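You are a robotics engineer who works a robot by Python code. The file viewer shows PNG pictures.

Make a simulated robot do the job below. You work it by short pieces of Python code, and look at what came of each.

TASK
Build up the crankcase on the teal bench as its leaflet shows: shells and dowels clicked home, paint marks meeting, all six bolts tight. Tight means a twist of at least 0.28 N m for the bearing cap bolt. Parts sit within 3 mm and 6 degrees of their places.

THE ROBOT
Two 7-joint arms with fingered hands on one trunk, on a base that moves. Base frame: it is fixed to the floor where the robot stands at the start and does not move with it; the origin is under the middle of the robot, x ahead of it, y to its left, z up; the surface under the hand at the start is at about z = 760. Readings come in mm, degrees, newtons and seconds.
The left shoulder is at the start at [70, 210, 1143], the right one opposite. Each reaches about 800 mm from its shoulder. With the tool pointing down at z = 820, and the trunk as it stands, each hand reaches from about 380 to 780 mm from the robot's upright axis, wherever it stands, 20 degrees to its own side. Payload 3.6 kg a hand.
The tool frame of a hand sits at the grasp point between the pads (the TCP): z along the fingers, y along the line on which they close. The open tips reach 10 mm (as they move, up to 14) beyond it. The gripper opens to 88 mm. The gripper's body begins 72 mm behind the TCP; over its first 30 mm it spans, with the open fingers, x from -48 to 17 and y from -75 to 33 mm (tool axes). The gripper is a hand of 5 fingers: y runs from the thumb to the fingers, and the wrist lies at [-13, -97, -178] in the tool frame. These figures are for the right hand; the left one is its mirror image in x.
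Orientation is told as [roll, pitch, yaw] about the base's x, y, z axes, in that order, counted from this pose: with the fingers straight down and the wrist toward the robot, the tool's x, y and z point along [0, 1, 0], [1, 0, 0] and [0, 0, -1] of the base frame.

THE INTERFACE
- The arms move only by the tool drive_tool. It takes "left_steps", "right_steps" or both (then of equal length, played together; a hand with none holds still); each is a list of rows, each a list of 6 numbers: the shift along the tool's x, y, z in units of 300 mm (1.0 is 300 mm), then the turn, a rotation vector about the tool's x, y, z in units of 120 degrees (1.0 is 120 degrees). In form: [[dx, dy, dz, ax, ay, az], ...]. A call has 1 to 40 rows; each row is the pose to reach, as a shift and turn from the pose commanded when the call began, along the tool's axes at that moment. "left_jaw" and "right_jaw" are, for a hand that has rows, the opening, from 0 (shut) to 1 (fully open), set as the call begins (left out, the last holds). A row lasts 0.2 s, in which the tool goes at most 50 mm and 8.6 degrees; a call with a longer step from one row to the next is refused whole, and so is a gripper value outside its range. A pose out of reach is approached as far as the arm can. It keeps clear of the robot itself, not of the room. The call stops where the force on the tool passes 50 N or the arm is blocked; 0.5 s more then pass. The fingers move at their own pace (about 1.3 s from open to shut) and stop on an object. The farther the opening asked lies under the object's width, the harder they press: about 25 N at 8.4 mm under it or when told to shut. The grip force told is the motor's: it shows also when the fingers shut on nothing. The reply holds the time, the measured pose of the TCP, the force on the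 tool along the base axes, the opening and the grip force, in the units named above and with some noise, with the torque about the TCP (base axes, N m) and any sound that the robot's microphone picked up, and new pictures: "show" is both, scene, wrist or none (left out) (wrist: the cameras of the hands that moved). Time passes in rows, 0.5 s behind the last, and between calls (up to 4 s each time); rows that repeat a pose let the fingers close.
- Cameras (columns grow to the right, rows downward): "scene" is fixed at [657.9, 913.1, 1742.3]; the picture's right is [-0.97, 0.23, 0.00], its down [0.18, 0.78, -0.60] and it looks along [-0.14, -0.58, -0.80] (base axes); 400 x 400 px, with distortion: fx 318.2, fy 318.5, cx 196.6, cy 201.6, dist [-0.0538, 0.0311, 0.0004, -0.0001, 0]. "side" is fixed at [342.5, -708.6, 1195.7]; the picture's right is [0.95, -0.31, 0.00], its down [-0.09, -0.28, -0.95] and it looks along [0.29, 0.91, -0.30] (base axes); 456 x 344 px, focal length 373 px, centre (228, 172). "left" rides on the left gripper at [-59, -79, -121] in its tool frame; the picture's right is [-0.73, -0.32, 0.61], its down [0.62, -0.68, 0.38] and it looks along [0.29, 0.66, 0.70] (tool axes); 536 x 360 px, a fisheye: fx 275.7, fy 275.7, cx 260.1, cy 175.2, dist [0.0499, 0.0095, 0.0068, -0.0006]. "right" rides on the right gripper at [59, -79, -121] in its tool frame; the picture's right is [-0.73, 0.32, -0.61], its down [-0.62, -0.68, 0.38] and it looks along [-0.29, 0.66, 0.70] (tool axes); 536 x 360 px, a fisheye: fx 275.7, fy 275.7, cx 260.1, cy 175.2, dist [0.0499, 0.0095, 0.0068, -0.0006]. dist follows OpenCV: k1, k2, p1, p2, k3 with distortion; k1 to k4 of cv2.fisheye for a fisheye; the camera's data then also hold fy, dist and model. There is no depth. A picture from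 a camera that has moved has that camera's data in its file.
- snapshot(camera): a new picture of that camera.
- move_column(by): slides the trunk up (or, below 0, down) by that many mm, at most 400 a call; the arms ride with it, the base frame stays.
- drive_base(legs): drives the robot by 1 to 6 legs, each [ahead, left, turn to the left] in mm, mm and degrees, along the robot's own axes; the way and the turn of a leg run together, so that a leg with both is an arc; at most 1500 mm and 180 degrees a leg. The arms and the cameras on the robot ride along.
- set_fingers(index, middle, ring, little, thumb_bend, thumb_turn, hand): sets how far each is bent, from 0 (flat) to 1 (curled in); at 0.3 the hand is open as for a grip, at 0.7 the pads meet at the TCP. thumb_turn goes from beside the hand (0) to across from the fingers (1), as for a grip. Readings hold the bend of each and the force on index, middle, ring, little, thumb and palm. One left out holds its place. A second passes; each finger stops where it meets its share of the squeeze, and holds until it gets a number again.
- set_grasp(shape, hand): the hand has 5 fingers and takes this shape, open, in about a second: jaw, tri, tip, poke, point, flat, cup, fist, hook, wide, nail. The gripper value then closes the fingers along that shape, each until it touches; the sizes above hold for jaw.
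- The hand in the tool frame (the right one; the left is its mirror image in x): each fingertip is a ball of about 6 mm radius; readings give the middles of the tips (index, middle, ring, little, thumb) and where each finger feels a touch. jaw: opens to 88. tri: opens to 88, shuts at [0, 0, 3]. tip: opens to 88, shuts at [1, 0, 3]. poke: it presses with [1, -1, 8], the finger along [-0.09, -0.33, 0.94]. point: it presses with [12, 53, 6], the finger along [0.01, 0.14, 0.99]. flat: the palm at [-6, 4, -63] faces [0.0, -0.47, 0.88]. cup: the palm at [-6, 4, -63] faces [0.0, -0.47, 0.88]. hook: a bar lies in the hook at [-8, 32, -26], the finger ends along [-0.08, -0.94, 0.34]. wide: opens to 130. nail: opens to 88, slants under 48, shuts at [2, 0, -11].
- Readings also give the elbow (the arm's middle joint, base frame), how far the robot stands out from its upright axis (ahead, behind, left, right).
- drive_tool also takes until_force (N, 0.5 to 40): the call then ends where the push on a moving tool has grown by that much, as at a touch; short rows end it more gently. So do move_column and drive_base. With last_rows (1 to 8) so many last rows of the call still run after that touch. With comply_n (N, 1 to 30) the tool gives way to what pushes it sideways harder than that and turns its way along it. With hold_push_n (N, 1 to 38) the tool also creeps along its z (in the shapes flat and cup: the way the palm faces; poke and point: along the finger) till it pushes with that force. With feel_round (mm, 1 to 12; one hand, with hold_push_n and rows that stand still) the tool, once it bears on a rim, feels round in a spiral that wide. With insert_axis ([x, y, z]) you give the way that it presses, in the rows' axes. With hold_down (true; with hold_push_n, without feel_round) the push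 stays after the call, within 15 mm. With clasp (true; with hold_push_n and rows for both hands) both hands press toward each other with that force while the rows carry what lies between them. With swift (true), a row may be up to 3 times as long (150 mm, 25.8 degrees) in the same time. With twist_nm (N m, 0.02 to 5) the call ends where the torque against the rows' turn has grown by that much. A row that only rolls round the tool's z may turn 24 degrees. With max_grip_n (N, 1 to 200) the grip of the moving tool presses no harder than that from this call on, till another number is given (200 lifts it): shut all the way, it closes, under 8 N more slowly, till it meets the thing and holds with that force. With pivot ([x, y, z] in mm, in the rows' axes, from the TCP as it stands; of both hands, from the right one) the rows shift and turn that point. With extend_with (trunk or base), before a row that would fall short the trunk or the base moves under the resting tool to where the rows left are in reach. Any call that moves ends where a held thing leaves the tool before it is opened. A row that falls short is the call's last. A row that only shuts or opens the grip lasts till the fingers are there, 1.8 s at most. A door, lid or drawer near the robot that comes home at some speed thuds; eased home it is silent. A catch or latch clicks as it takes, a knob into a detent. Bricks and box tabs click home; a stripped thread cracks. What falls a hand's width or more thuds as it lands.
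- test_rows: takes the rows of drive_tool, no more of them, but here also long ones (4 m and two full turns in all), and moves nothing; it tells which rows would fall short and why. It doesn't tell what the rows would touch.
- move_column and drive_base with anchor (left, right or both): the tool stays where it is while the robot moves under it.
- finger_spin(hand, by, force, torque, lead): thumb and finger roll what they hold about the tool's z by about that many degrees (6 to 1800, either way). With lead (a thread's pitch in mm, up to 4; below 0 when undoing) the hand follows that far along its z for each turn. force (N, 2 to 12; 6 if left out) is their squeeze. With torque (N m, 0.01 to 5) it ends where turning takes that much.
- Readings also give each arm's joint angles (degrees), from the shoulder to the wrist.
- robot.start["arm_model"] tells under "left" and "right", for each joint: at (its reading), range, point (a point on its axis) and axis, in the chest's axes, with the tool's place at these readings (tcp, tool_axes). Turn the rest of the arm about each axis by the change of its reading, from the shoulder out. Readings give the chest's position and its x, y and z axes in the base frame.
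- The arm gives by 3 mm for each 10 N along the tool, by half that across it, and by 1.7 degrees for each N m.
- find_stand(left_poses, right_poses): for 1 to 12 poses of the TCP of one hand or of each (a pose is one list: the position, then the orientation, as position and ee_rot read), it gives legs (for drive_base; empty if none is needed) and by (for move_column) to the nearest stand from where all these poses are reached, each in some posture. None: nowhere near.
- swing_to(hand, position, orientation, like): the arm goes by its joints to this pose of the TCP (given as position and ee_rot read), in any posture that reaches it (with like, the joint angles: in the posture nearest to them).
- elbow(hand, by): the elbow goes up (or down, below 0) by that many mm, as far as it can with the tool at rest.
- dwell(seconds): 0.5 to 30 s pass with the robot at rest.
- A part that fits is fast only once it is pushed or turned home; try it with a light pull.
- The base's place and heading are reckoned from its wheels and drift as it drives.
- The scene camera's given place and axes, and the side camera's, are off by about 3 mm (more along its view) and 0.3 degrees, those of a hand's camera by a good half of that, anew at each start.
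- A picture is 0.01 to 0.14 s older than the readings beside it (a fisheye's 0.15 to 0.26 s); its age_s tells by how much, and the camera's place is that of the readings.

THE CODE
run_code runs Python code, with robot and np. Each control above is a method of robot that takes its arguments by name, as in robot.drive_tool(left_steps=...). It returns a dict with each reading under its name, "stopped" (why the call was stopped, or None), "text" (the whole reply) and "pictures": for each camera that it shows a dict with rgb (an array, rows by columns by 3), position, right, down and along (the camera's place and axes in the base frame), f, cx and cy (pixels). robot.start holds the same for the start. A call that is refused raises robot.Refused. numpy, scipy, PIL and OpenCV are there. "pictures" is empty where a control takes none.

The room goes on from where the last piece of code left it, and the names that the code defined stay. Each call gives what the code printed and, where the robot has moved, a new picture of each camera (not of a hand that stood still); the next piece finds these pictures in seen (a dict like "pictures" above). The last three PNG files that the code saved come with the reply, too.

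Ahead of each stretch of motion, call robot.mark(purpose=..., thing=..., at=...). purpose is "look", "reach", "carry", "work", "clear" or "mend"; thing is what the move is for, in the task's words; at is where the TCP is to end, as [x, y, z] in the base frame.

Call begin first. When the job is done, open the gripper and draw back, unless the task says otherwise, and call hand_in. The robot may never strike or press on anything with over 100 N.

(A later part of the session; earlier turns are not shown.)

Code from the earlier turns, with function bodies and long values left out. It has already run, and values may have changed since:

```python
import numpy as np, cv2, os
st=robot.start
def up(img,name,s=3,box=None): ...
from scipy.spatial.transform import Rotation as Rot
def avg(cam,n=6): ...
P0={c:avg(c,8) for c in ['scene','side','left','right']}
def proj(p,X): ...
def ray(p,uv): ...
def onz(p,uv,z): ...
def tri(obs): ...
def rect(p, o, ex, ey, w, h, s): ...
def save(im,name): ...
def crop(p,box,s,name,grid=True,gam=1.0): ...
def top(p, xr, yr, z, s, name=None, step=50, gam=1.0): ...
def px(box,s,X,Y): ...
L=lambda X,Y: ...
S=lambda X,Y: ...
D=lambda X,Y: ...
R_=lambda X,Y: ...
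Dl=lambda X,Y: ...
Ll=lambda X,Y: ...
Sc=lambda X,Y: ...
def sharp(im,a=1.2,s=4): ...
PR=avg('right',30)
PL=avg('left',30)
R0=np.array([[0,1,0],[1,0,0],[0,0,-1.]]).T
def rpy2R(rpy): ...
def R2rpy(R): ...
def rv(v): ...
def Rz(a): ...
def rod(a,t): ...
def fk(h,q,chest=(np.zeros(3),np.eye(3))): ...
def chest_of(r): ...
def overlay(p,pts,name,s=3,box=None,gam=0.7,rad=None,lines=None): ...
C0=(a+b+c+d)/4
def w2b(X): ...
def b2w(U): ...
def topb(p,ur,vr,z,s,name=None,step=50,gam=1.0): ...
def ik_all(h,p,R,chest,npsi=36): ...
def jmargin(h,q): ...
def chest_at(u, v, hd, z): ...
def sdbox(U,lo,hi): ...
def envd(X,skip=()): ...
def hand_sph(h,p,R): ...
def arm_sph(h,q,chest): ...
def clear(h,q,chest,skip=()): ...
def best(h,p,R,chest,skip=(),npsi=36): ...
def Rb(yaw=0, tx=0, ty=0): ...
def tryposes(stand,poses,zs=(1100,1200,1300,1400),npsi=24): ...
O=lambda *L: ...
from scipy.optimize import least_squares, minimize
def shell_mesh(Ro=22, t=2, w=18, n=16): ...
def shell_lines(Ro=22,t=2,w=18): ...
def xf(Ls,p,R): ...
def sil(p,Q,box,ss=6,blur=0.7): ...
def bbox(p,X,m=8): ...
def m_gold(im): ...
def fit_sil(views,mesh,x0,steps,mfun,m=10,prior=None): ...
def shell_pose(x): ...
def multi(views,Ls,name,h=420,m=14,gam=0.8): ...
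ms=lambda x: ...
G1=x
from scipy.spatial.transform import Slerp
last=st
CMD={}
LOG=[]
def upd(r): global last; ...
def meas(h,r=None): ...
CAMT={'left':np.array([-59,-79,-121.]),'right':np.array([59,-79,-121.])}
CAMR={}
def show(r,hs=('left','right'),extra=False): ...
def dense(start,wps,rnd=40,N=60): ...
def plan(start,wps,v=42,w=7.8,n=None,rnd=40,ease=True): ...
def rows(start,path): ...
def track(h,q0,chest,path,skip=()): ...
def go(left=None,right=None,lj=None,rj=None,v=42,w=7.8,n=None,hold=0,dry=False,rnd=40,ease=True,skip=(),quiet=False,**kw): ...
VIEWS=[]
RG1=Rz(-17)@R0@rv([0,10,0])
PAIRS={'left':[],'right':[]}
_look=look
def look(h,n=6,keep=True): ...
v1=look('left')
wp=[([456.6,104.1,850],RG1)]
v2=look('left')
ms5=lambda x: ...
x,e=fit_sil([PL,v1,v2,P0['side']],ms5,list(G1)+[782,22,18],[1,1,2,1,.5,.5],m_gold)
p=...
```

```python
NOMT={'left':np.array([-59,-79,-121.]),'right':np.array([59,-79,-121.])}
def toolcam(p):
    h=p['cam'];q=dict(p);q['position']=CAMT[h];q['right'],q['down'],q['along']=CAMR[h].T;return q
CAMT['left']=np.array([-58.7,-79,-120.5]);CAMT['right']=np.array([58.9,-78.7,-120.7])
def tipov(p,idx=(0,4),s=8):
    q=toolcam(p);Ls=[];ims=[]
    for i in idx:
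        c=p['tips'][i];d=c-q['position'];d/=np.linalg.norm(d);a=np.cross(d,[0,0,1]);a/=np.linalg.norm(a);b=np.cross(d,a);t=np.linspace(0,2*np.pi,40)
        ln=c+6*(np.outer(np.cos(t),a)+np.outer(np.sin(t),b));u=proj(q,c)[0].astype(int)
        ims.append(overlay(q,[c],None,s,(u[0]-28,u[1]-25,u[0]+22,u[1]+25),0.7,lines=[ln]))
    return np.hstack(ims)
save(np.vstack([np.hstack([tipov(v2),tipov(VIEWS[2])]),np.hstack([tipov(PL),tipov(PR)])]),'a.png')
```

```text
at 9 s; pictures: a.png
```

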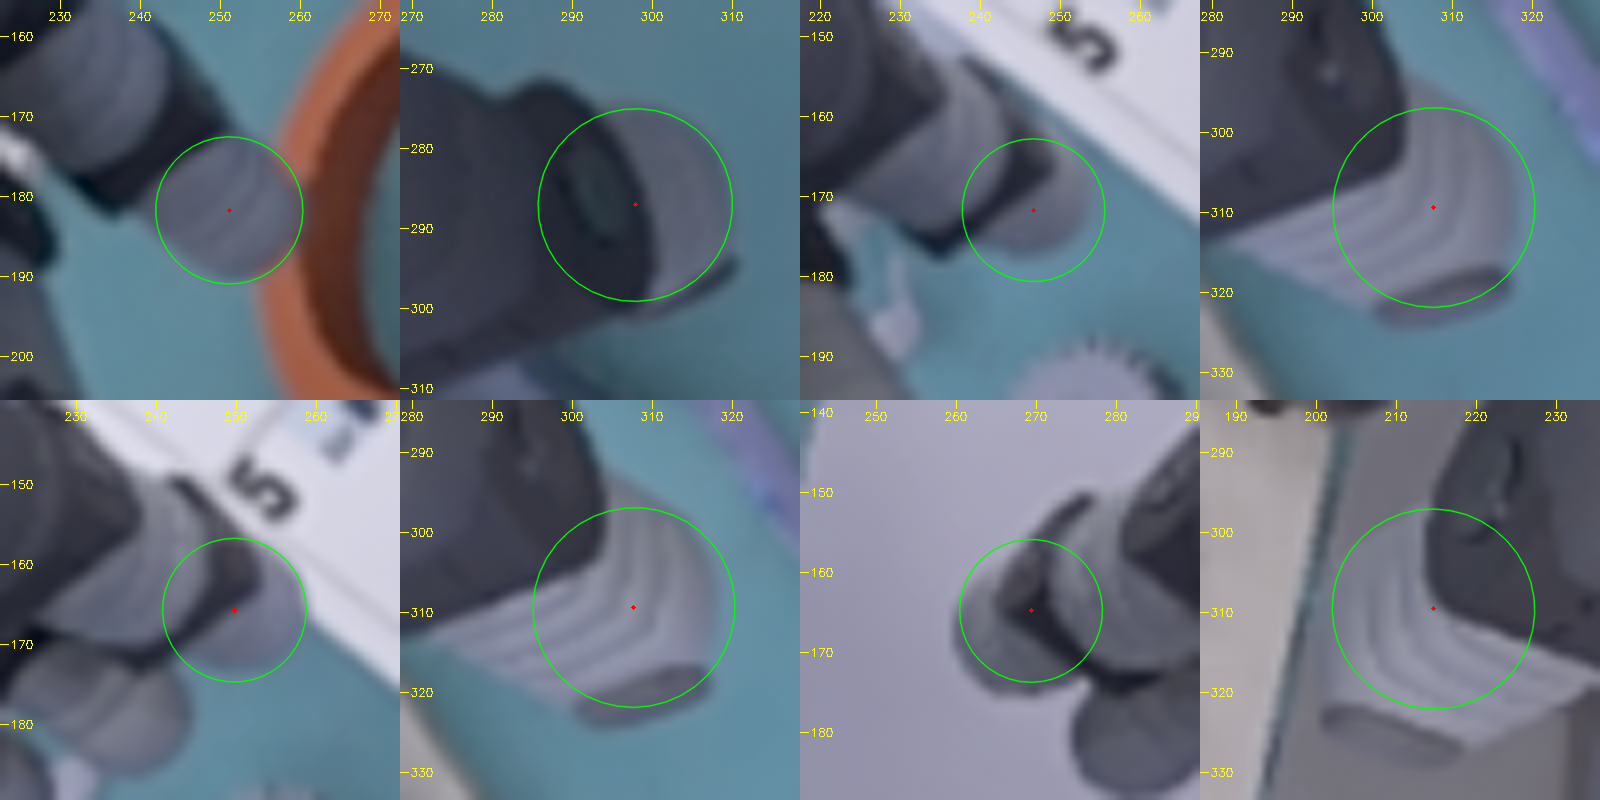

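```python
def sync(*hs):
    for h in hs: CMD[h]=meas(h)
def grip(h,op,n=1,**kw):
    r=upd(robot.drive_tool(**{h+'_steps':[[0]*6]*n,h+'_jaw':float(op)},**kw));show(r,[h],True);return r
sync('left')
RG1=Rz(-17.5)@R0@rv([0,10,0])
go(left=[([456.5,102.6,779],RG1)],v=30)
v3=look('left')
x,e=fit_sil([v3],ms,[456.5,102.5,-17.5],[1,1,2],m_gold);print(x,e)
crop(v3,(200,140,380,330),6,'a.png')
```

```text
t 10.2 stopped: None
left pos [456.9 102.5 777.9] bench [ -48.7 -189.6  777.9] rot [10.0, -0.1, -17.7] F [0.6, 0.3, -0.5] T [-0.01, -0.02, -0.03] w 62.2 gf 0.1 ff [0.0, 0.1, 0.1, 0.0, 0.1, 0.0] 
   q [25.3, 26.9, -72.5, 82.0, -5.1, -50.1, 57.4] clear 37.0 case
   left joints allow a turn about the tool's z of : [50.0, -70.0]
[455.25939297 103.85076356 -17.24844275] 334.294253495384
at 10 s; pictures: scene, left, side, a.png
```

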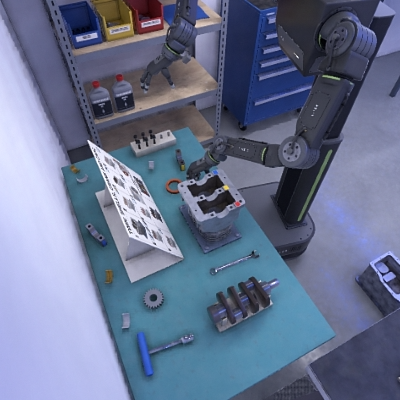

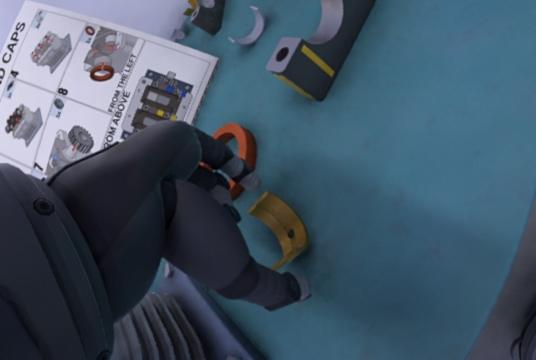

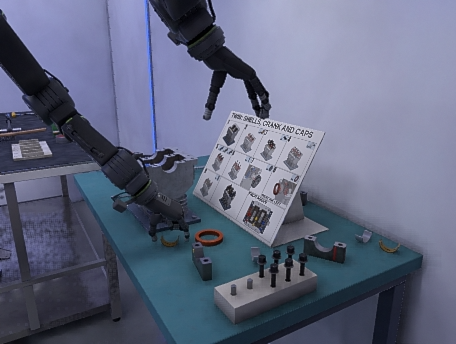

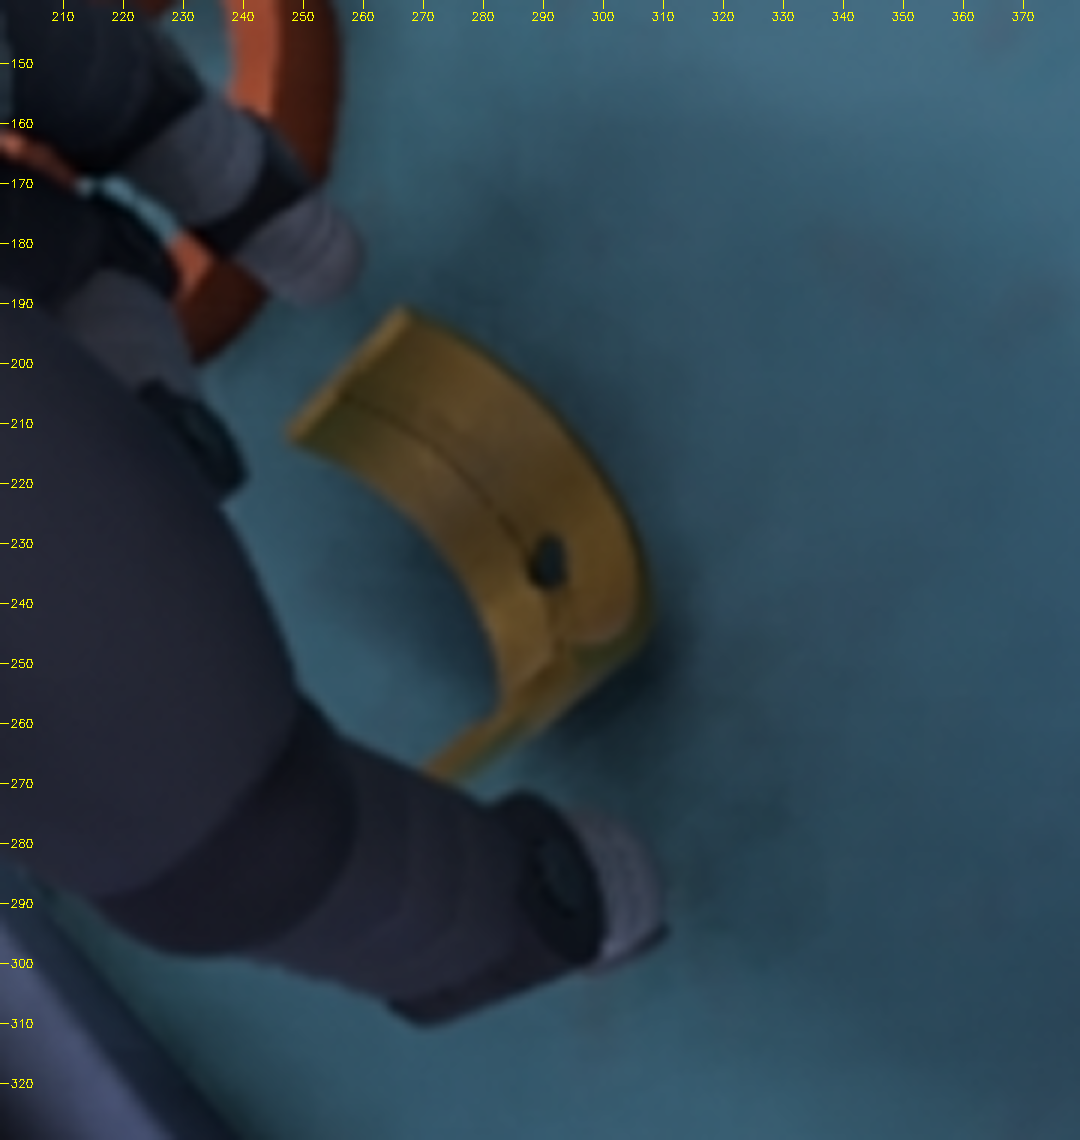

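```python
def m_gold(im):
    f=im.astype(float);s=f.sum(-1);return np.clip(((f[...,0]-f[...,2])/(s+1)+0.16)/0.36,0,1)
def useread(p,wt=0.7):
    # camera pose from the (less noisy) readings
    h=p['cam'];pp,R=p.get('read',p['tool']);pt,Rt=p['tool']
    pp=wt*pp+(1-wt)*(p['position']-Rt@CAMT[h]);R=Slerp([0,1],Rot.from_matrix([Rt,R]))(wt).as_matrix()
    q=dict(p);q['position']=pp+R@CAMT[h];q['right'],q['down'],q['along']=(R@CAMR[h]).T;q['tool']=(pp,R);return q
vs=[useread(v) for v in (PL,v1,v2,v3)]
x,e=fit_sil(vs,ms5,[456.5,102.5,-17.5,781,22,19],[1,1,2,1,.5,.5],m_gold);print(x,e)
multi(vs[1:],xf(shell_lines(x[4],2,x[5]),[x[0],x[1],x[3]],Rz(x[2])),'a.png')
print([a[0].round(2) for a in PAIRS['left']])
```

```text
[457.05089063 103.67510256 -17.40648241 778.9602096   21.27606345
  19.75194312] 211.5028116699783
[array([ -57.61,  -78.52, -120.43]), array([ -58.92,  -79.85, -119.37]), array([ -59.01,  -78.39, -121.34]), array([ -58.23,  -79.25, -122.82])]
at 10 s; pictures: a.png
```

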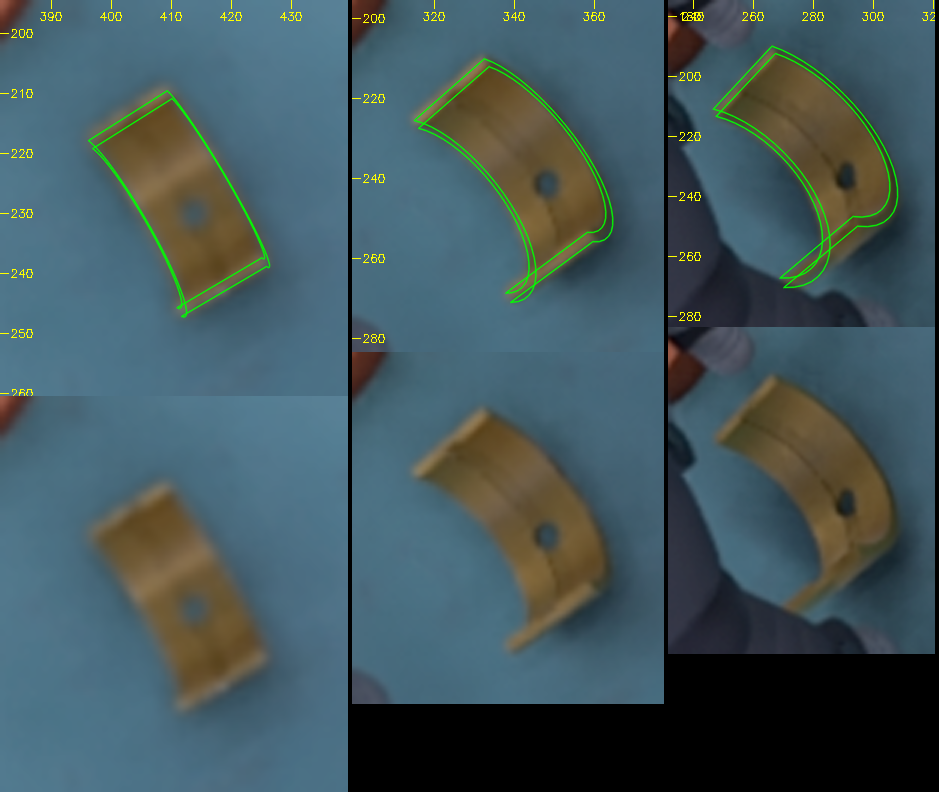

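```python
r=grip('left',0.38,max_grip_n=8)
v4=look('left')
crop(v4,(200,140,380,330),5,'a.png')
```

```text
t 11.6 stopped: None
left pos [456.9 102.4 777.9] bench [ -48.7 -189.7  777.9] rot [10.0, -0.1, -17.6] F [0.2, -0.2, -0.1] T [0.02, 0.03, -0.02] w 37.4 gf 7.6 ff [7.1, 0.0, 0.1, 0.1, 7.0, 0.0] 
   q [25.2, 26.8, -72.5, 82.0, -5.1, -50.0, 57.4] clear 38.0 case
   tips [[-0.4, 24.3, 3.8], [7.8, -3.1, -46.0], [20.4, -7.1, -51.9], [29.6, -7.2, -57.1], [1.2, -25.8, 1.9]] bend [0.54, 0.98, 0.99, 1.0, 0.52, 1.0]
   left_mean force : [-0.08, -0.13, 0.2]
   left_touch : [[0.2, 20.6, 1.9], None, None, None, [-0.3, -20.5, 1.8]]
   right_mean force : [-0.11, -0.05, 0.15]
   left joints allow a turn about the tool's z of : [50.0, -70.0]
at 12 s; pictures: scene, left, side, a.png
```

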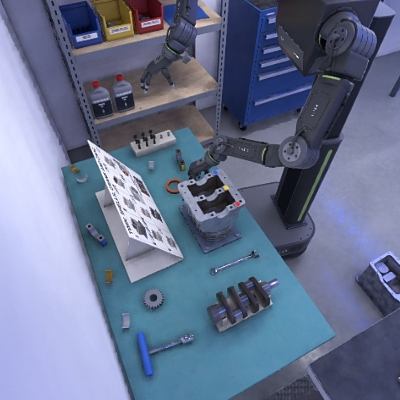

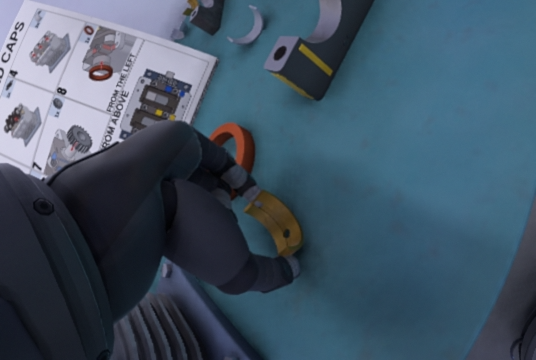

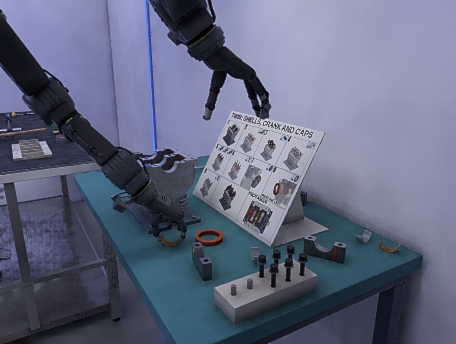

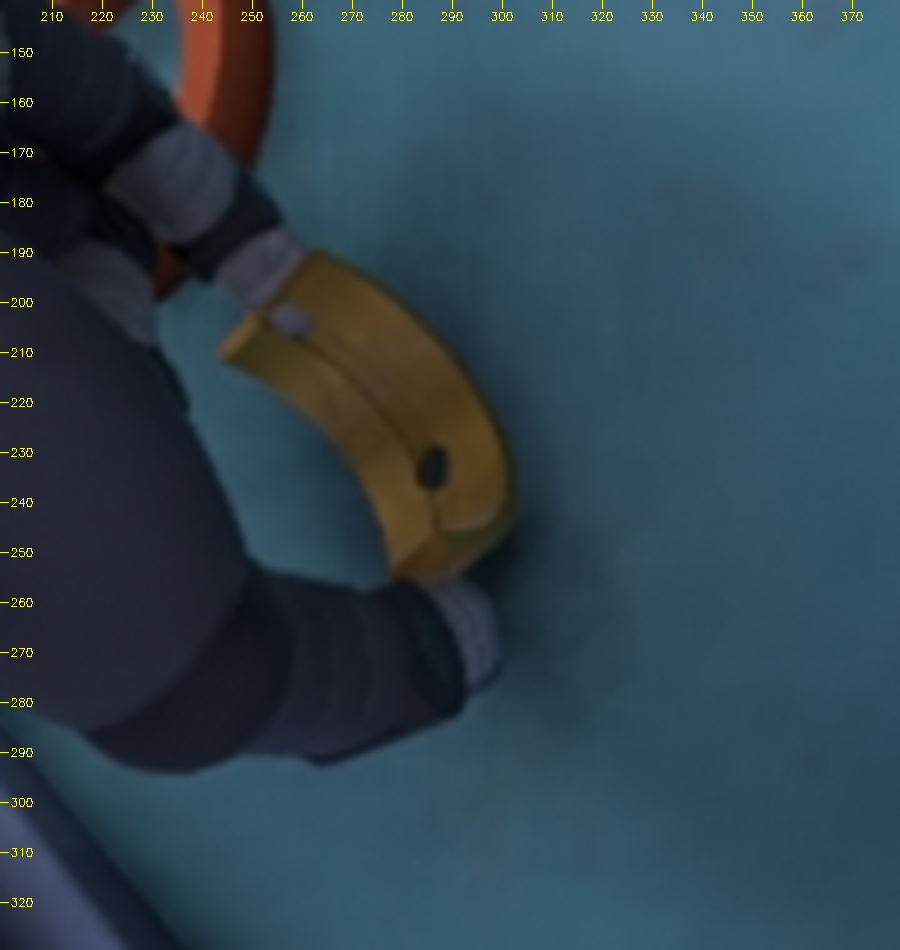

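```python
RP=Rb(0,0,10)
wp=[([457,108,975],Rz(-5)@R0@rv([0,10,0])),(b2w([0,-76,968]),RP)]
go(left=wp,dry=True,skip=('case',))
robot.mark(purpose='carry',thing='gold bearing shell',at=list(b2w([0,-76,935])))
go(left=wp)
v5=look('left')
crop(v5,(150,60,450,360),4,'a.png')
```

```text
left 9 {'worst': (63, 'bench', 0), 'jm': 0, 'err': np.float64(0.4), 'q': array([ 59.,  51., -91., 114.,  23., -80.,  84.])}
every row is in reach
left fingertips at the last pose, as now bent (base frame): [[504.0, 229.0, 965.0], [478.0, 223.0, 1015.0], [471.0, 233.0, 1023.0], [470.0, 241.0, 1029.0], [455.0, 218.0, 966.0]]
t 14.2 stopped: None
left pos [479.9 222.8 968.9] bench [-7.000e-01 -7.690e+01  9.689e+02] rot [9.9, 0.0, 11.9] F [0.1, -0.3, -0.9] T [0.04, 0.0, 0.01] w 37.3 gf 7.9 ff [7.1, 0.0, 0.0, 0.1, 7.1, 0.0] 
   q [65.8, 51.0, -99.2, 114.6, 24.2, -78.2, 88.2] clear 63.0 case
   left_touch : [[-1.3, 19.6, 2.3], None, None, None, [-1.5, -21.2, 1.9]]
   left joints allow a turn about the tool's z of : [170.0, -80.0]
at 14 s; pictures: scene, left, side, a.png
```

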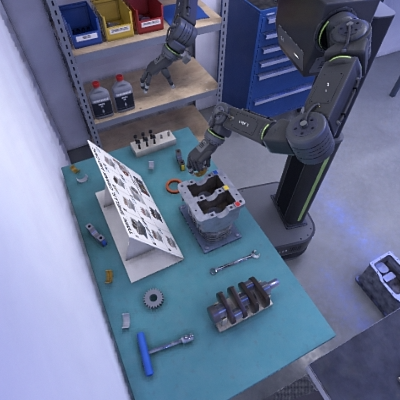

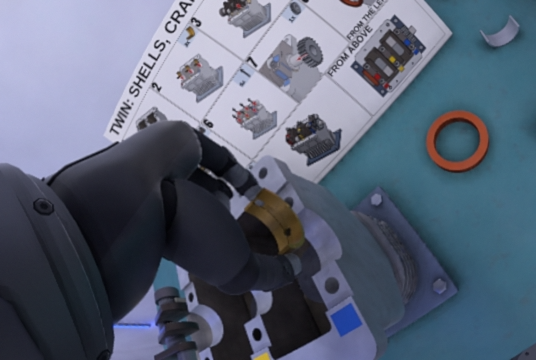

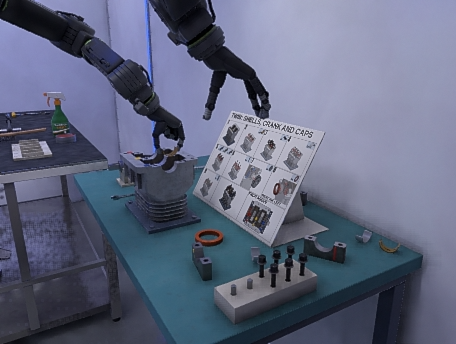

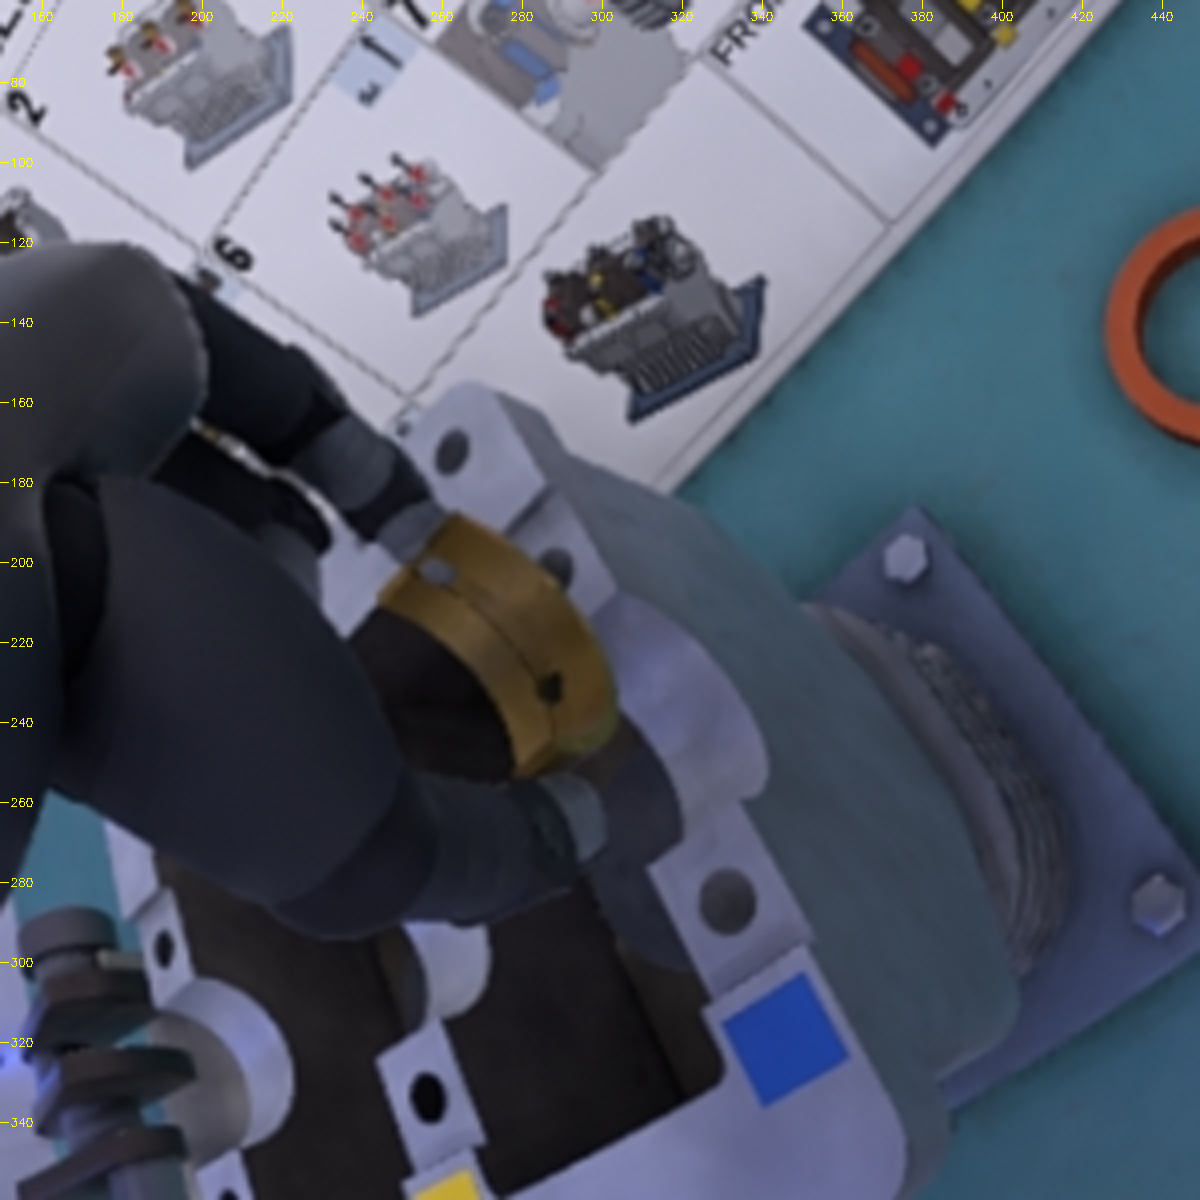

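```python
from scipy.ndimage import map_coordinates
def circ(c,r,ax=2,n=24,a0=0,a1=360):
    t=np.radians(np.linspace(a0,a1,n+1));P=np.zeros((n+1,3));i,j=[(1,2),(0,2),(0,1)][ax];P[:,i]=r*np.cos(t);P[:,j]=r*np.sin(t);return P+c
def seg(a,b,n=8): return np.linspace(np.array(a,float),np.array(b,float),n+1)
def poly(P,n=6): return [seg(P[i],P[(i+1)%len(P)],n) for i in range(len(P))]
def samples(Ls):
    A=np.vstack([l[:-1] for l in Ls]);B=np.vstack([l[1:] for l in Ls]);return (A+B)/2,B-A
def occl(C,X,Q):
    if Q is None: return np.zeros(len(X),bool)
    T=np.vstack([Q[:,[0,1,2]],Q[:,[0,2,3]]]);e1=T[:,1]-T[:,0];e2=T[:,2]-T[:,0];d=X-C;Ln=np.linalg.norm(d,axis=1);d=d/Ln[:,None]
    h=np.cross(d[:,None],e2[None]);a=(h*e1).sum(-1);a[np.abs(a)<1e-9]=1e-9;s=C-T[:,0];u=(h*s).sum(-1)/a;q=np.cross(s,e1);v=d@q.T/a;t=(q*e2).sum(-1)/a
    return ((u>=0)&(v>=0)&(u+v<=1)&(t>0)&(t<Ln[:,None]-1.2)).any(1)
def handmask(p):
    H,W=p['rgb'].shape[:2];m=np.zeros((H,W),np.uint8)
    if p.get('cam') not in CAMR: return m
    sg=1 if p['cam']=='left' else -1;q=toolcam(p);tp=p['tips']
    P=np.array([[0,160],[50,178],[66,162],[168,117],[195,122],[205,165],[225,200],[250,250],[230,295],[165,262],[150,295],[116,325],[112,360],[0,360]],float)
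    if sg<0: P[:,0]=520-P[:,0];P[[0,-1],0]=536
    cv2.fillPoly(m,[P.astype(np.int32)],1)
    f=lambda u:(int(u[0] if sg>0 else 520-u[0]),int(u[1]))
    for i in range(5):
        u=tuple(proj(q,tp[i])[0].astype(int))
        if i<4: cv2.line(m,f((190,140+12*i)),u,1,26)
        else: cv2.line(m,f((215,255)),u,1,44)
    return m
def findedges(p,X,Tn,k,mask=None,thr=2.5):
    uv=proj(p,X);t=proj(p,X+Tn*.01)-uv;t/=np.linalg.norm(t,axis=1)[:,None]+1e-12;n=np.c_[-t[:,1],t[:,0]]
    H,W=p['rgb'].shape[:2];ok=(uv[:,0]>3)&(uv[:,0]<W-4)&(uv[:,1]>3)&(uv[:,1]<H-4)&((X-p['position'])@p['along']>10)
    if mask is not None: ok&=mask[np.clip(uv[:,1].round().astype(int),0,H-1),np.clip(uv[:,0].round().astype(int),0,W-1)]==0
    if 'spl' not in p:
        from scipy.ndimage import spline_filter
        p['spl']=[spline_filter(p['rgb'][...,c].astype(float)) for c in range(3)]
    s=np.arange(-k-.5,k+.51,.25);pr=0
    for o in (-.7,0,.7):
        G=uv[:,None]+n[:,None]*s[None,:,None]+t[:,None]*o
        pr=pr+np.stack([map_coordinates(p['spl'][c],[G[...,1],G[...,0]],order=3,prefilter=False,mode='nearest') for c in range(3)],-1)/3
    g=np.linalg.norm(pr[:,4:]-pr[:,:-4],axis=-1);sc=s[2:-2]
    ispk=np.zeros_like(g,bool);ispk[:,1:-1]=(g[:,1:-1]>=g[:,:-2])&(g[:,1:-1]>=g[:,2:])
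    gw=g*ispk*np.exp(-.5*(sc/(k*.8))**2);i=np.clip(gw.argmax(1),1,len(sc)-2);r=np.arange(len(i))
    a,b,c=g[r,i-1],g[r,i],g[r,i+1];off=sc[i]+.25*np.clip((a-c)/(2*(a-2*b+c)-1e-9),-1,1)
    ok&=(b>thr)&(gw.max(1)>0)
    return uv+n*off[:,None],n,np.where(ok,np.clip(b/12,0,1),0)
def movecam(p,d):   # d: shift (mm) and turn (deg) in the camera's own axes
    q=dict(p);M=np.c_[p['right'],p['down'],p['along']];q['position']=p['position']+M@d[:3];q['right'],q['down'],q['along']=(M@rv(d[3:])).T;return q
def edgefit(views,model,x0,sig,ks=(5,3,2,1.5),camsig=None,mountsig=None,occ=None,usemask=True,verbose=True):
    x0=np.array(x0,float);sig=np.array(sig,float);fr=np.where(sig>0)[0];nf=len(fr);nv=len(views)
    S=np.r_[sig[fr],np.tile(np.repeat(camsig,3),nv) if camsig else [],np.repeat(mountsig,3) if mountsig else []];y=np.zeros(len(S))
    def unpack(y):
        z=y*S;x=x0.copy();x[fr]+=z[:nf];vs=views
        if camsig or mountsig: vs=[movecam(p,(z[nf+6*i:nf+6*i+6] if camsig else 0)+(z[-6:] if mountsig else 0)) for i,p in enumerate(views)]
        return x,vs
    for p in views:
        if 'spl' not in p: findedges(p,np.array([p['position']+p['along']*100]),np.ones((1,3)),2)
    masks=[p.get('mask',handmask(p)) if usemask else None for p in views]
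    for k in ks:
        x,vs=unpack(y);X,Tn=samples(model(x));E=[]
        for p,m in zip(vs,masks):
            e,n,w=findedges(p,X,Tn,k,m)
            if occ: w=w*~occl(p['position'],X,occ(x))
            E.append((e,n,w))
        def res(y):
            x,vs=unpack(y);X,_=samples(model(x));R=[]
            for p,(e,n,w) in zip(vs,E):
                i=w>0;r=((proj(p,X[i])-e[i])*n[i]).sum(1);c=k/4
                R.append(np.sign(r)*c*np.sqrt(np.log1p((r/c)**2))*np.sqrt(w[i])/0.8)
            return np.concatenate(R+[y])
        o=least_squares(res,y,max_nfev=15);y=o.x
    x,vs=unpack(y);X,_=samples(model(x));cov=np.sqrt(np.diag(np.linalg.inv(o.jac.T@o.jac)))*S;sd=np.zeros(len(x));sd[fr]=cov[:nf]
    if verbose: print('fit',x.round(2),'sd',sd.round(2),[(int((w>0).sum()),round(float(np.median(np.abs(((proj(p,X)-e)*n).sum(1))[w>0])),2)) if (w>0).any() else 0 for p,(e,n,w) in zip(vs,E)])
    return x,vs,y*S
# crankcase: x,y,z(parting),yaw, recess, pitch, hb, rh, T, Rs, mark u0,u1,half, du,dv,rd, su,sv,rs, pocket u
CD=np.array([3.5,76,34.5,5,21,22,-49,-63,8.3,72,72,5,75.5,40.5,2.7,58.5])
def case_lines(d=None,part='all'):
    rec,pi,hb,rh,T,Rs,m0,m1,mh,du,dv,rd,su,sv,rs,pu=CD if d is None else d;Ls=[]
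    for v in (-pi,0,pi):
        Ls+=poly([[m0,v-mh,rec],[m0,v+mh,rec],[m1,v+mh,rec],[m1,v-mh,rec]],5)
        if part=='flange': continue
        for s in (-1,1):
            Ls.append(circ([s*hb,v,0],rh,n=16))
            for t in (-1,1): Ls.append(seg([s*(Rs+1),v+t*T/2,0],[s*44,v+t*T/2,0],6))
        if part=='all':
            for t in (-1,1): Ls.append(circ([0,v+t*T/2,0],Rs,1,14,185,355))
    for s in (-1,1):
        Ls.append(circ([s*du,-s*dv,rec],rd,n=16))
        for t in (-1,1):
            Ls.append(circ([s*su,t*sv,rec],rs,n=10));Ls.append(seg([s*pu,t*17,rec],[s*pu,t*59,rec],8))
    return Ls
def boxq(lo,hi):
    x0,y0,z0=lo;x1,y1,z1=hi;V=np.array([[x,y,z] for x in (x0,x1) for y in (y0,y1) for z in (z0,z1)],float)
    return V[[[0,1,3,2],[4,5,7,6],[0,1,5,4],[2,3,7,6],[0,2,6,4],[1,3,7,5]]]
def case_mesh():
    rec,pi,hb,rh,T,Rs=CD[:6];Q=[];a=np.linspace(0,np.pi,9)
    for v in (-pi,0,pi):
        for s in (-1,1): Q+=list(boxq([min(s*Rs,s*48),v-T/2,-60],[max(s*Rs,s*48),v+T/2,0]))+list(boxq([min(s*48,s*86),v-T/2,-60],[max(s*48,s*86),v+T/2,rec]))
        for i in range(8):
            P=lambda t,y,z=None:[(Rs+.4)*np.cos(t),y,-(Rs+.4)*np.sin(t) if z is None else z]
            Q.append([P(a[i],v-T/2),P(a[i+1],v-T/2),P(a[i+1],v+T/2),P(a[i],v+T/2)])
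            for y in (v-T/2,v+T/2): Q.append([P(a[i],y),P(a[i+1],y),P(a[i+1],y,-60),P(a[i],y,-60)])
    for s in (-1,1): Q+=list(boxq([min(s*59,s*86),-86,-60],[max(s*59,s*86),86,rec]))
    return np.array(Q)
cm=lambda x:xf(case_lines(x[4:] if len(x)>4 else None),x[:3],Rz(x[3]))
co=lambda x:case_mesh()@Rz(x[3]).T+x[:3]
v5['mask']=handmask(v5);cv2.fillPoly(v5['mask'],[np.array([[240,208],[263,185],[295,205],[308,235],[300,256],[270,262]])],1)
vs=[useread(v) for v in (PL,VIEWS[2],v1,v5)]
x0=np.r_[C0[:2],926,12.25,CD]
x,vv,y=edgefit(vs,cm,x0,[5,5,5,1]+[0]*16,ks=(6,4),camsig=(.4,.1),mountsig=(1,.17),occ=co)
x,vv,y=edgefit(vs,cm,x,[5,5,5,1]+[1.5]*16,ks=(4,3,2),camsig=(.4,.1),mountsig=(1,.17),occ=co)
print(y[20:].reshape(-1,6).round(2));XC=x
overlay(vv[3],None,'a.png',5,(170,140,400,360),lines=cm(x));overlay(vv[0],None,'b.png',5,(295,90,530,325),lines=cm(x))
```

```text
fit [463.6  295.97 927.51  12.3    3.5   76.    34.5    5.    21.    22.
 -49.   -63.     8.3   72.    72.     5.    75.5   40.5    2.7   58.5 ] sd [1.   0.94 1.01 0.13 0.   0.   0.   0.   0.   0.   0.   0.   0.   0.
 0.   0.   0.   0.   0.   0.  ] [(410, 0.15), (410, 0.15), (130, 0.28), (191, 1.4)]
fit [464.51 297.87 927.73  12.21   4.12  75.56  34.35   4.98  20.65  21.94
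 -50.51 -64.53   7.95  71.74  70.59   5.07  74.79  40.33   2.75  58.31] sd [1.05 0.93 1.07 0.13 0.2  0.18 0.13 0.06 0.11 0.18 0.19 0.21 0.1  0.25
 0.22 0.11 0.24 0.17 0.1  0.18] [(410, 0.07), (410, 0.07), (134, 0.12), (136, 0.74)]
[[-0.05  0.07 -0.08 -0.03 -0.01 -0.  ]
 [ 0.06 -0.11 -0.03  0.01  0.01 -0.02]
 [ 0.32 -0.32  0.1   0.09  0.06 -0.  ]
 [-0.36  0.28  0.15 -0.04 -0.04  0.05]
 [-0.2  -0.52  0.9   0.11  0.08  0.05]]
at 14 s; pictures: a.png, b.png
```

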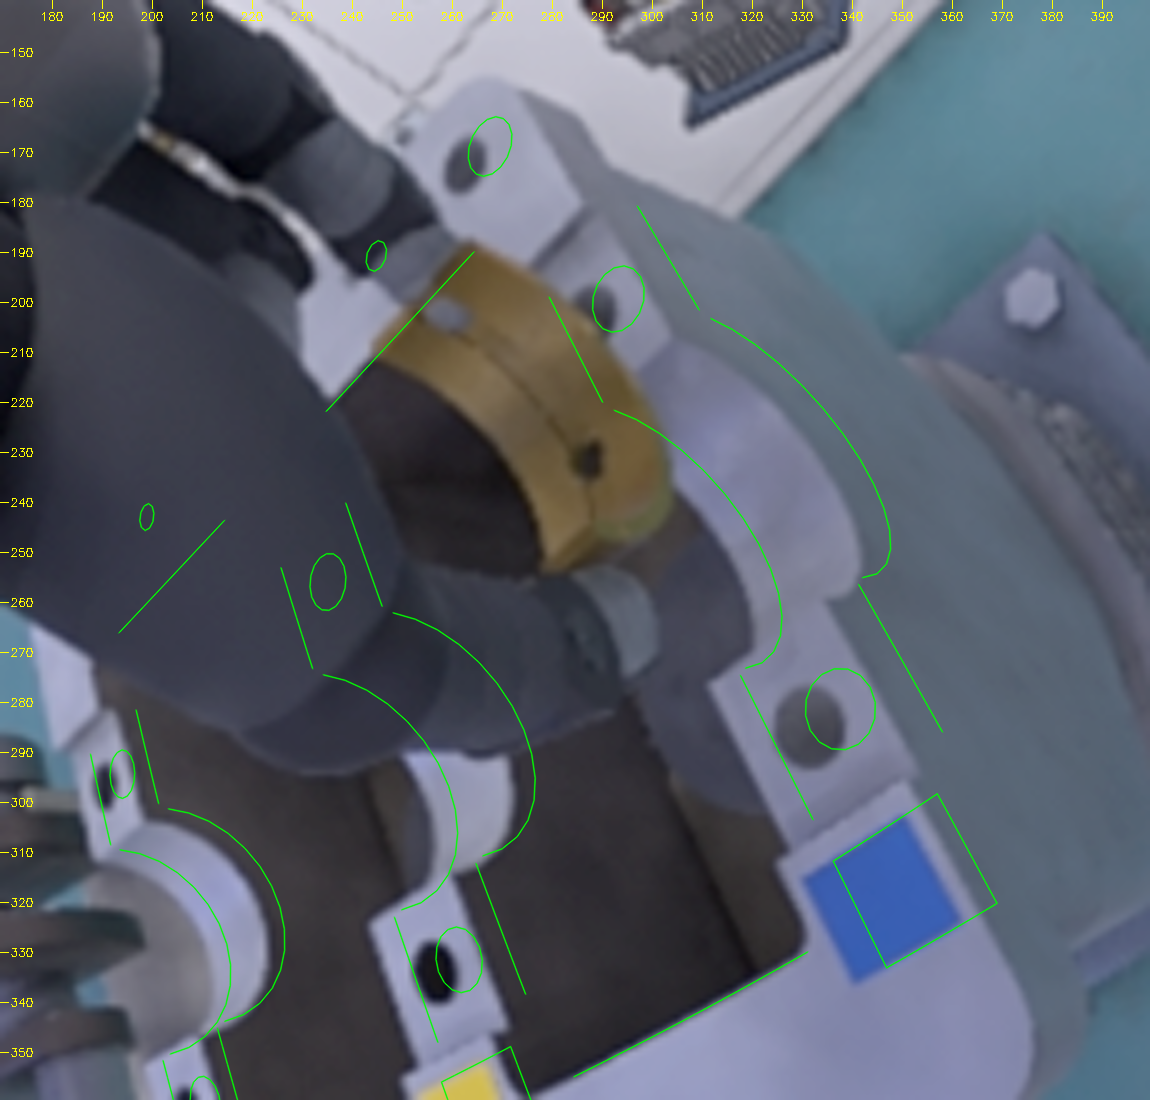

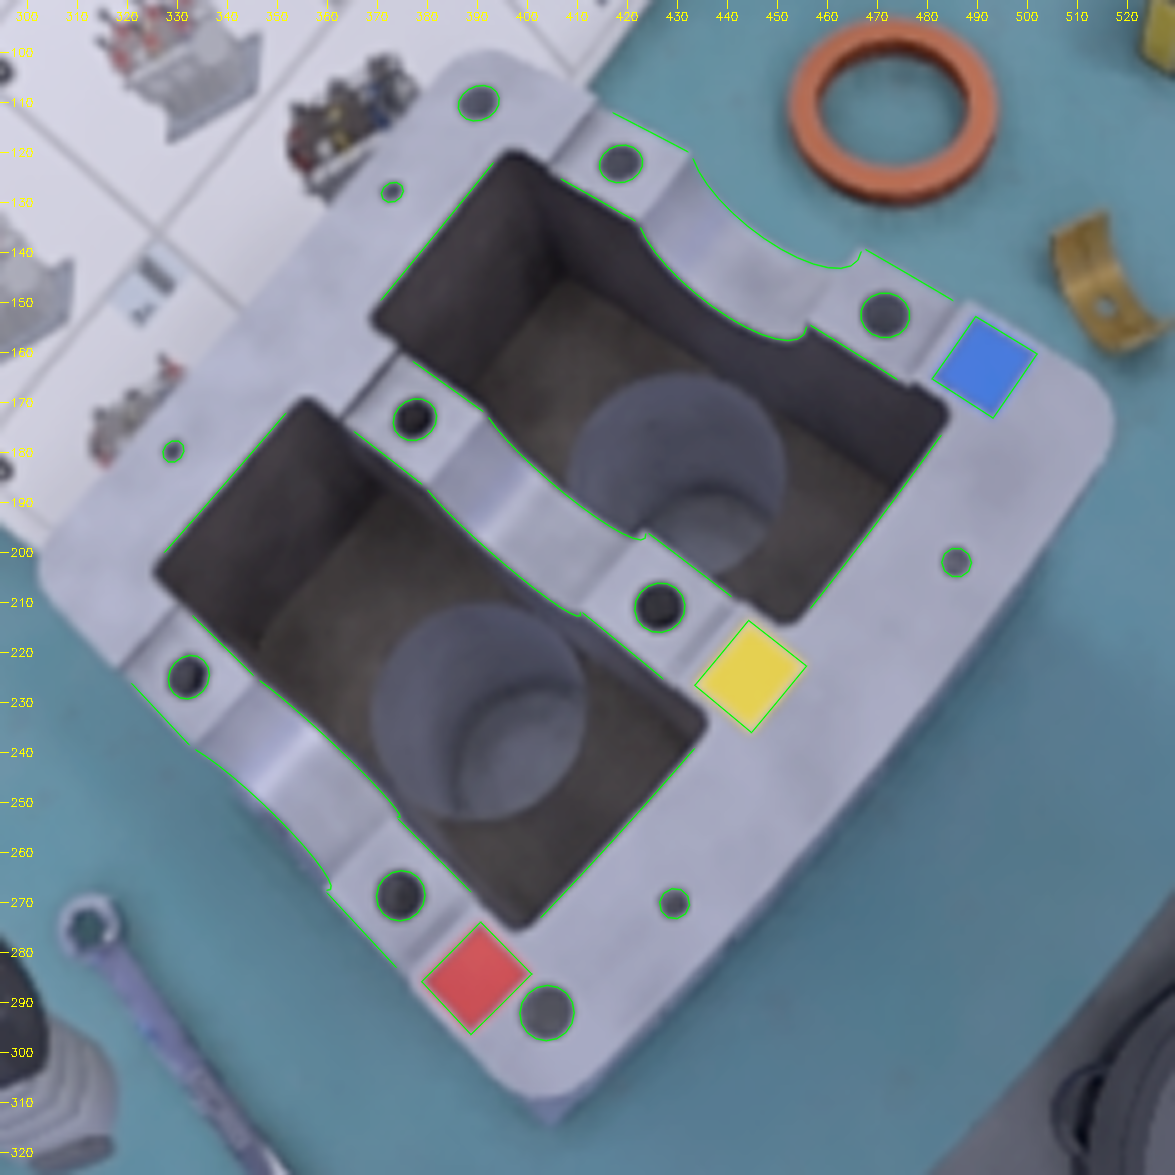

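```python
a=look('left',keep=False)
print(a['position'],v5['position'],np.abs(a['rgb'].astype(float)-v5['rgb']).mean(),np.abs(seen['left']['rgb'].astype(float)-v5['rgb']).mean())
r=upd(robot.dwell(seconds=0.5));show(r,['left'])
v6=look('left')
print(v6['position'],np.abs(v6['rgb'].astype(float)-v5['rgb']).mean())
v6['mask']=v5['mask']
overlay(useread(v6),None,'a.png',5,(170,140,400,360),lines=cm(XC))
```

```text
[ 419.4  131.9 1078.3] [ 419.4  131.9 1078.3] 2.8944582642343835 2.1166701216141512
t 14.7 stopped: None
left pos [479.9 223.  968.8] bench [-6.000e-01 -7.670e+01  9.688e+02] rot [10.0, -0.1, 11.9] F [0.1, 0.0, -0.3] T [0.01, -0.01, -0.01] w 37.3 gf 8.2 ff [6.9, 0.0, 0.0, 0.0, 7.1, 0.0] 
   q [65.8, 51.0, -99.2, 114.6, 24.1, -78.3, 88.2] clear 63.0 case
   left_mean force : [-0.43, 0.02, -0.06]
   left_touch : [[-1.4, 19.4, 2.0], None, None, None, [-0.7, -21.0, 1.9]]
   right_mean force : [0.1, 0.29, -0.05]
[ 419.4  131.9 1078. ] 7.726551271420674
at 15 s; pictures: scene, side, a.png
```

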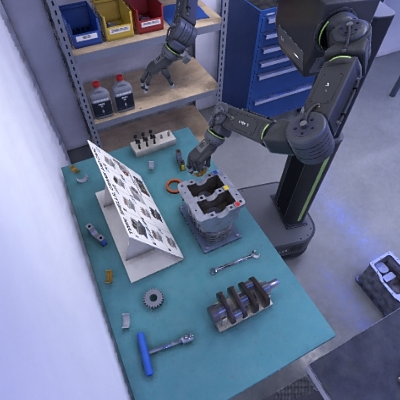

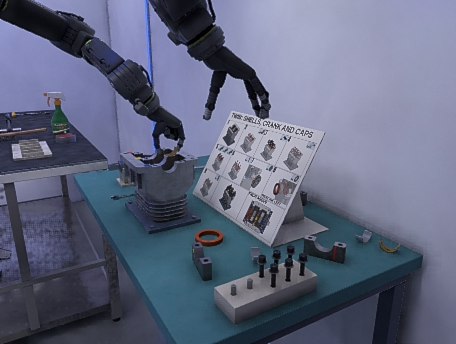

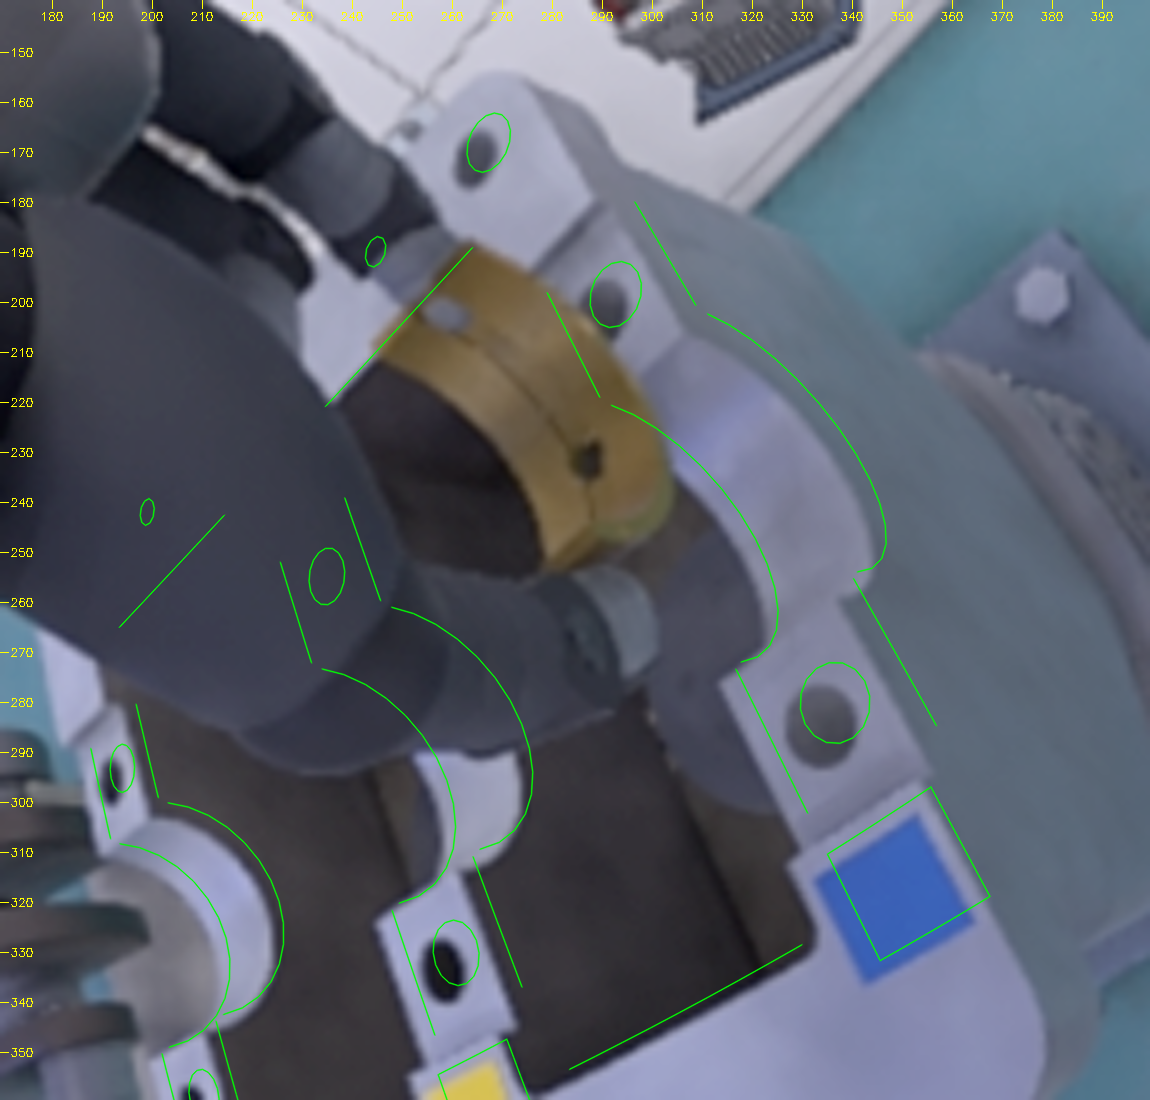

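```python
CD=XC[4:].copy()
x,vv,y=edgefit([useread(v6)],cm,XC[:4]+[0,0,2,0],[5,5,5,1],ks=(8,6,4,2),occ=co)
vs=[useread(v) for v in (PL,VIEWS[2],v6)]
# start from the height that suits both views
best_=None
for dz in (2,4,6):
    c=vs[0]['position'];s=(c[2]-XC[2]-dz)/(c[2]-XC[2]);xx=np.r_[c+(XC[:3]-c)*s,XC[3],CD*s]
    x,vv,y=edgefit(vs,cm,xx,[5,5,5,1]+[1.5]*16,ks=(4,3,2),camsig=(.4,.1),mountsig=(1,.17),occ=co)
print(y[20:].reshape(-1,6).round(2));XC=x
overlay(vv[2],None,'a.png',5,(170,140,400,360),lines=cm(x))
```

```text
fit [461.87 299.92 929.2   12.35] sd [0.1  0.15 0.18 0.07] [(209, 0.14)]
fit [461.94 298.01 930.33  12.21   3.98  74.85  34.04   4.99  20.4   21.78
 -50.05 -63.94   7.9   71.04  69.9    5.02  74.07  39.96   2.73  57.74] sd [1.09 0.94 1.1  0.15 0.18 0.2  0.13 0.06 0.11 0.14 0.19 0.23 0.09 0.26
 0.23 0.1  0.25 0.17 0.11 0.19] [(410, 0.07), (410, 0.07), (208, 0.12)]
fit [461.87 298.01 930.55  12.21   3.97  74.79  34.     4.99  20.38  21.76
 -50.   -63.87   7.9   70.97  69.84   5.01  73.99  39.92   2.73  57.68] sd [1.09 0.94 1.1  0.15 0.18 0.2  0.13 0.06 0.11 0.14 0.19 0.23 0.09 0.26
 0.23 0.1  0.25 0.17 0.11 0.19] [(410, 0.07), (410, 0.07), (208, 0.12)]
fit [461.79 298.02 930.77  12.21   3.97  74.72  33.96   4.98  20.36  21.73
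 -49.94 -63.8    7.89  70.89  69.77   5.01  73.91  39.88   2.72  57.62] sd [1.09 0.94 1.1  0.15 0.17 0.2  0.13 0.06 0.11 0.14 0.19 0.23 0.09 0.26
 0.23 0.1  0.25 0.17 0.11 0.19] [(410, 0.07), (410, 0.07), (208, 0.12)]
[[ 0.05  0.12 -0.04 -0.02  0.01  0.01]
 [ 0.16 -0.05  0.    0.02  0.04 -0.01]
 [-0.21 -0.09  0.05  0.01 -0.01  0.03]
 [-0.02 -0.12  0.08  0.01  0.12  0.07]]
at 15 s; pictures: a.png
```

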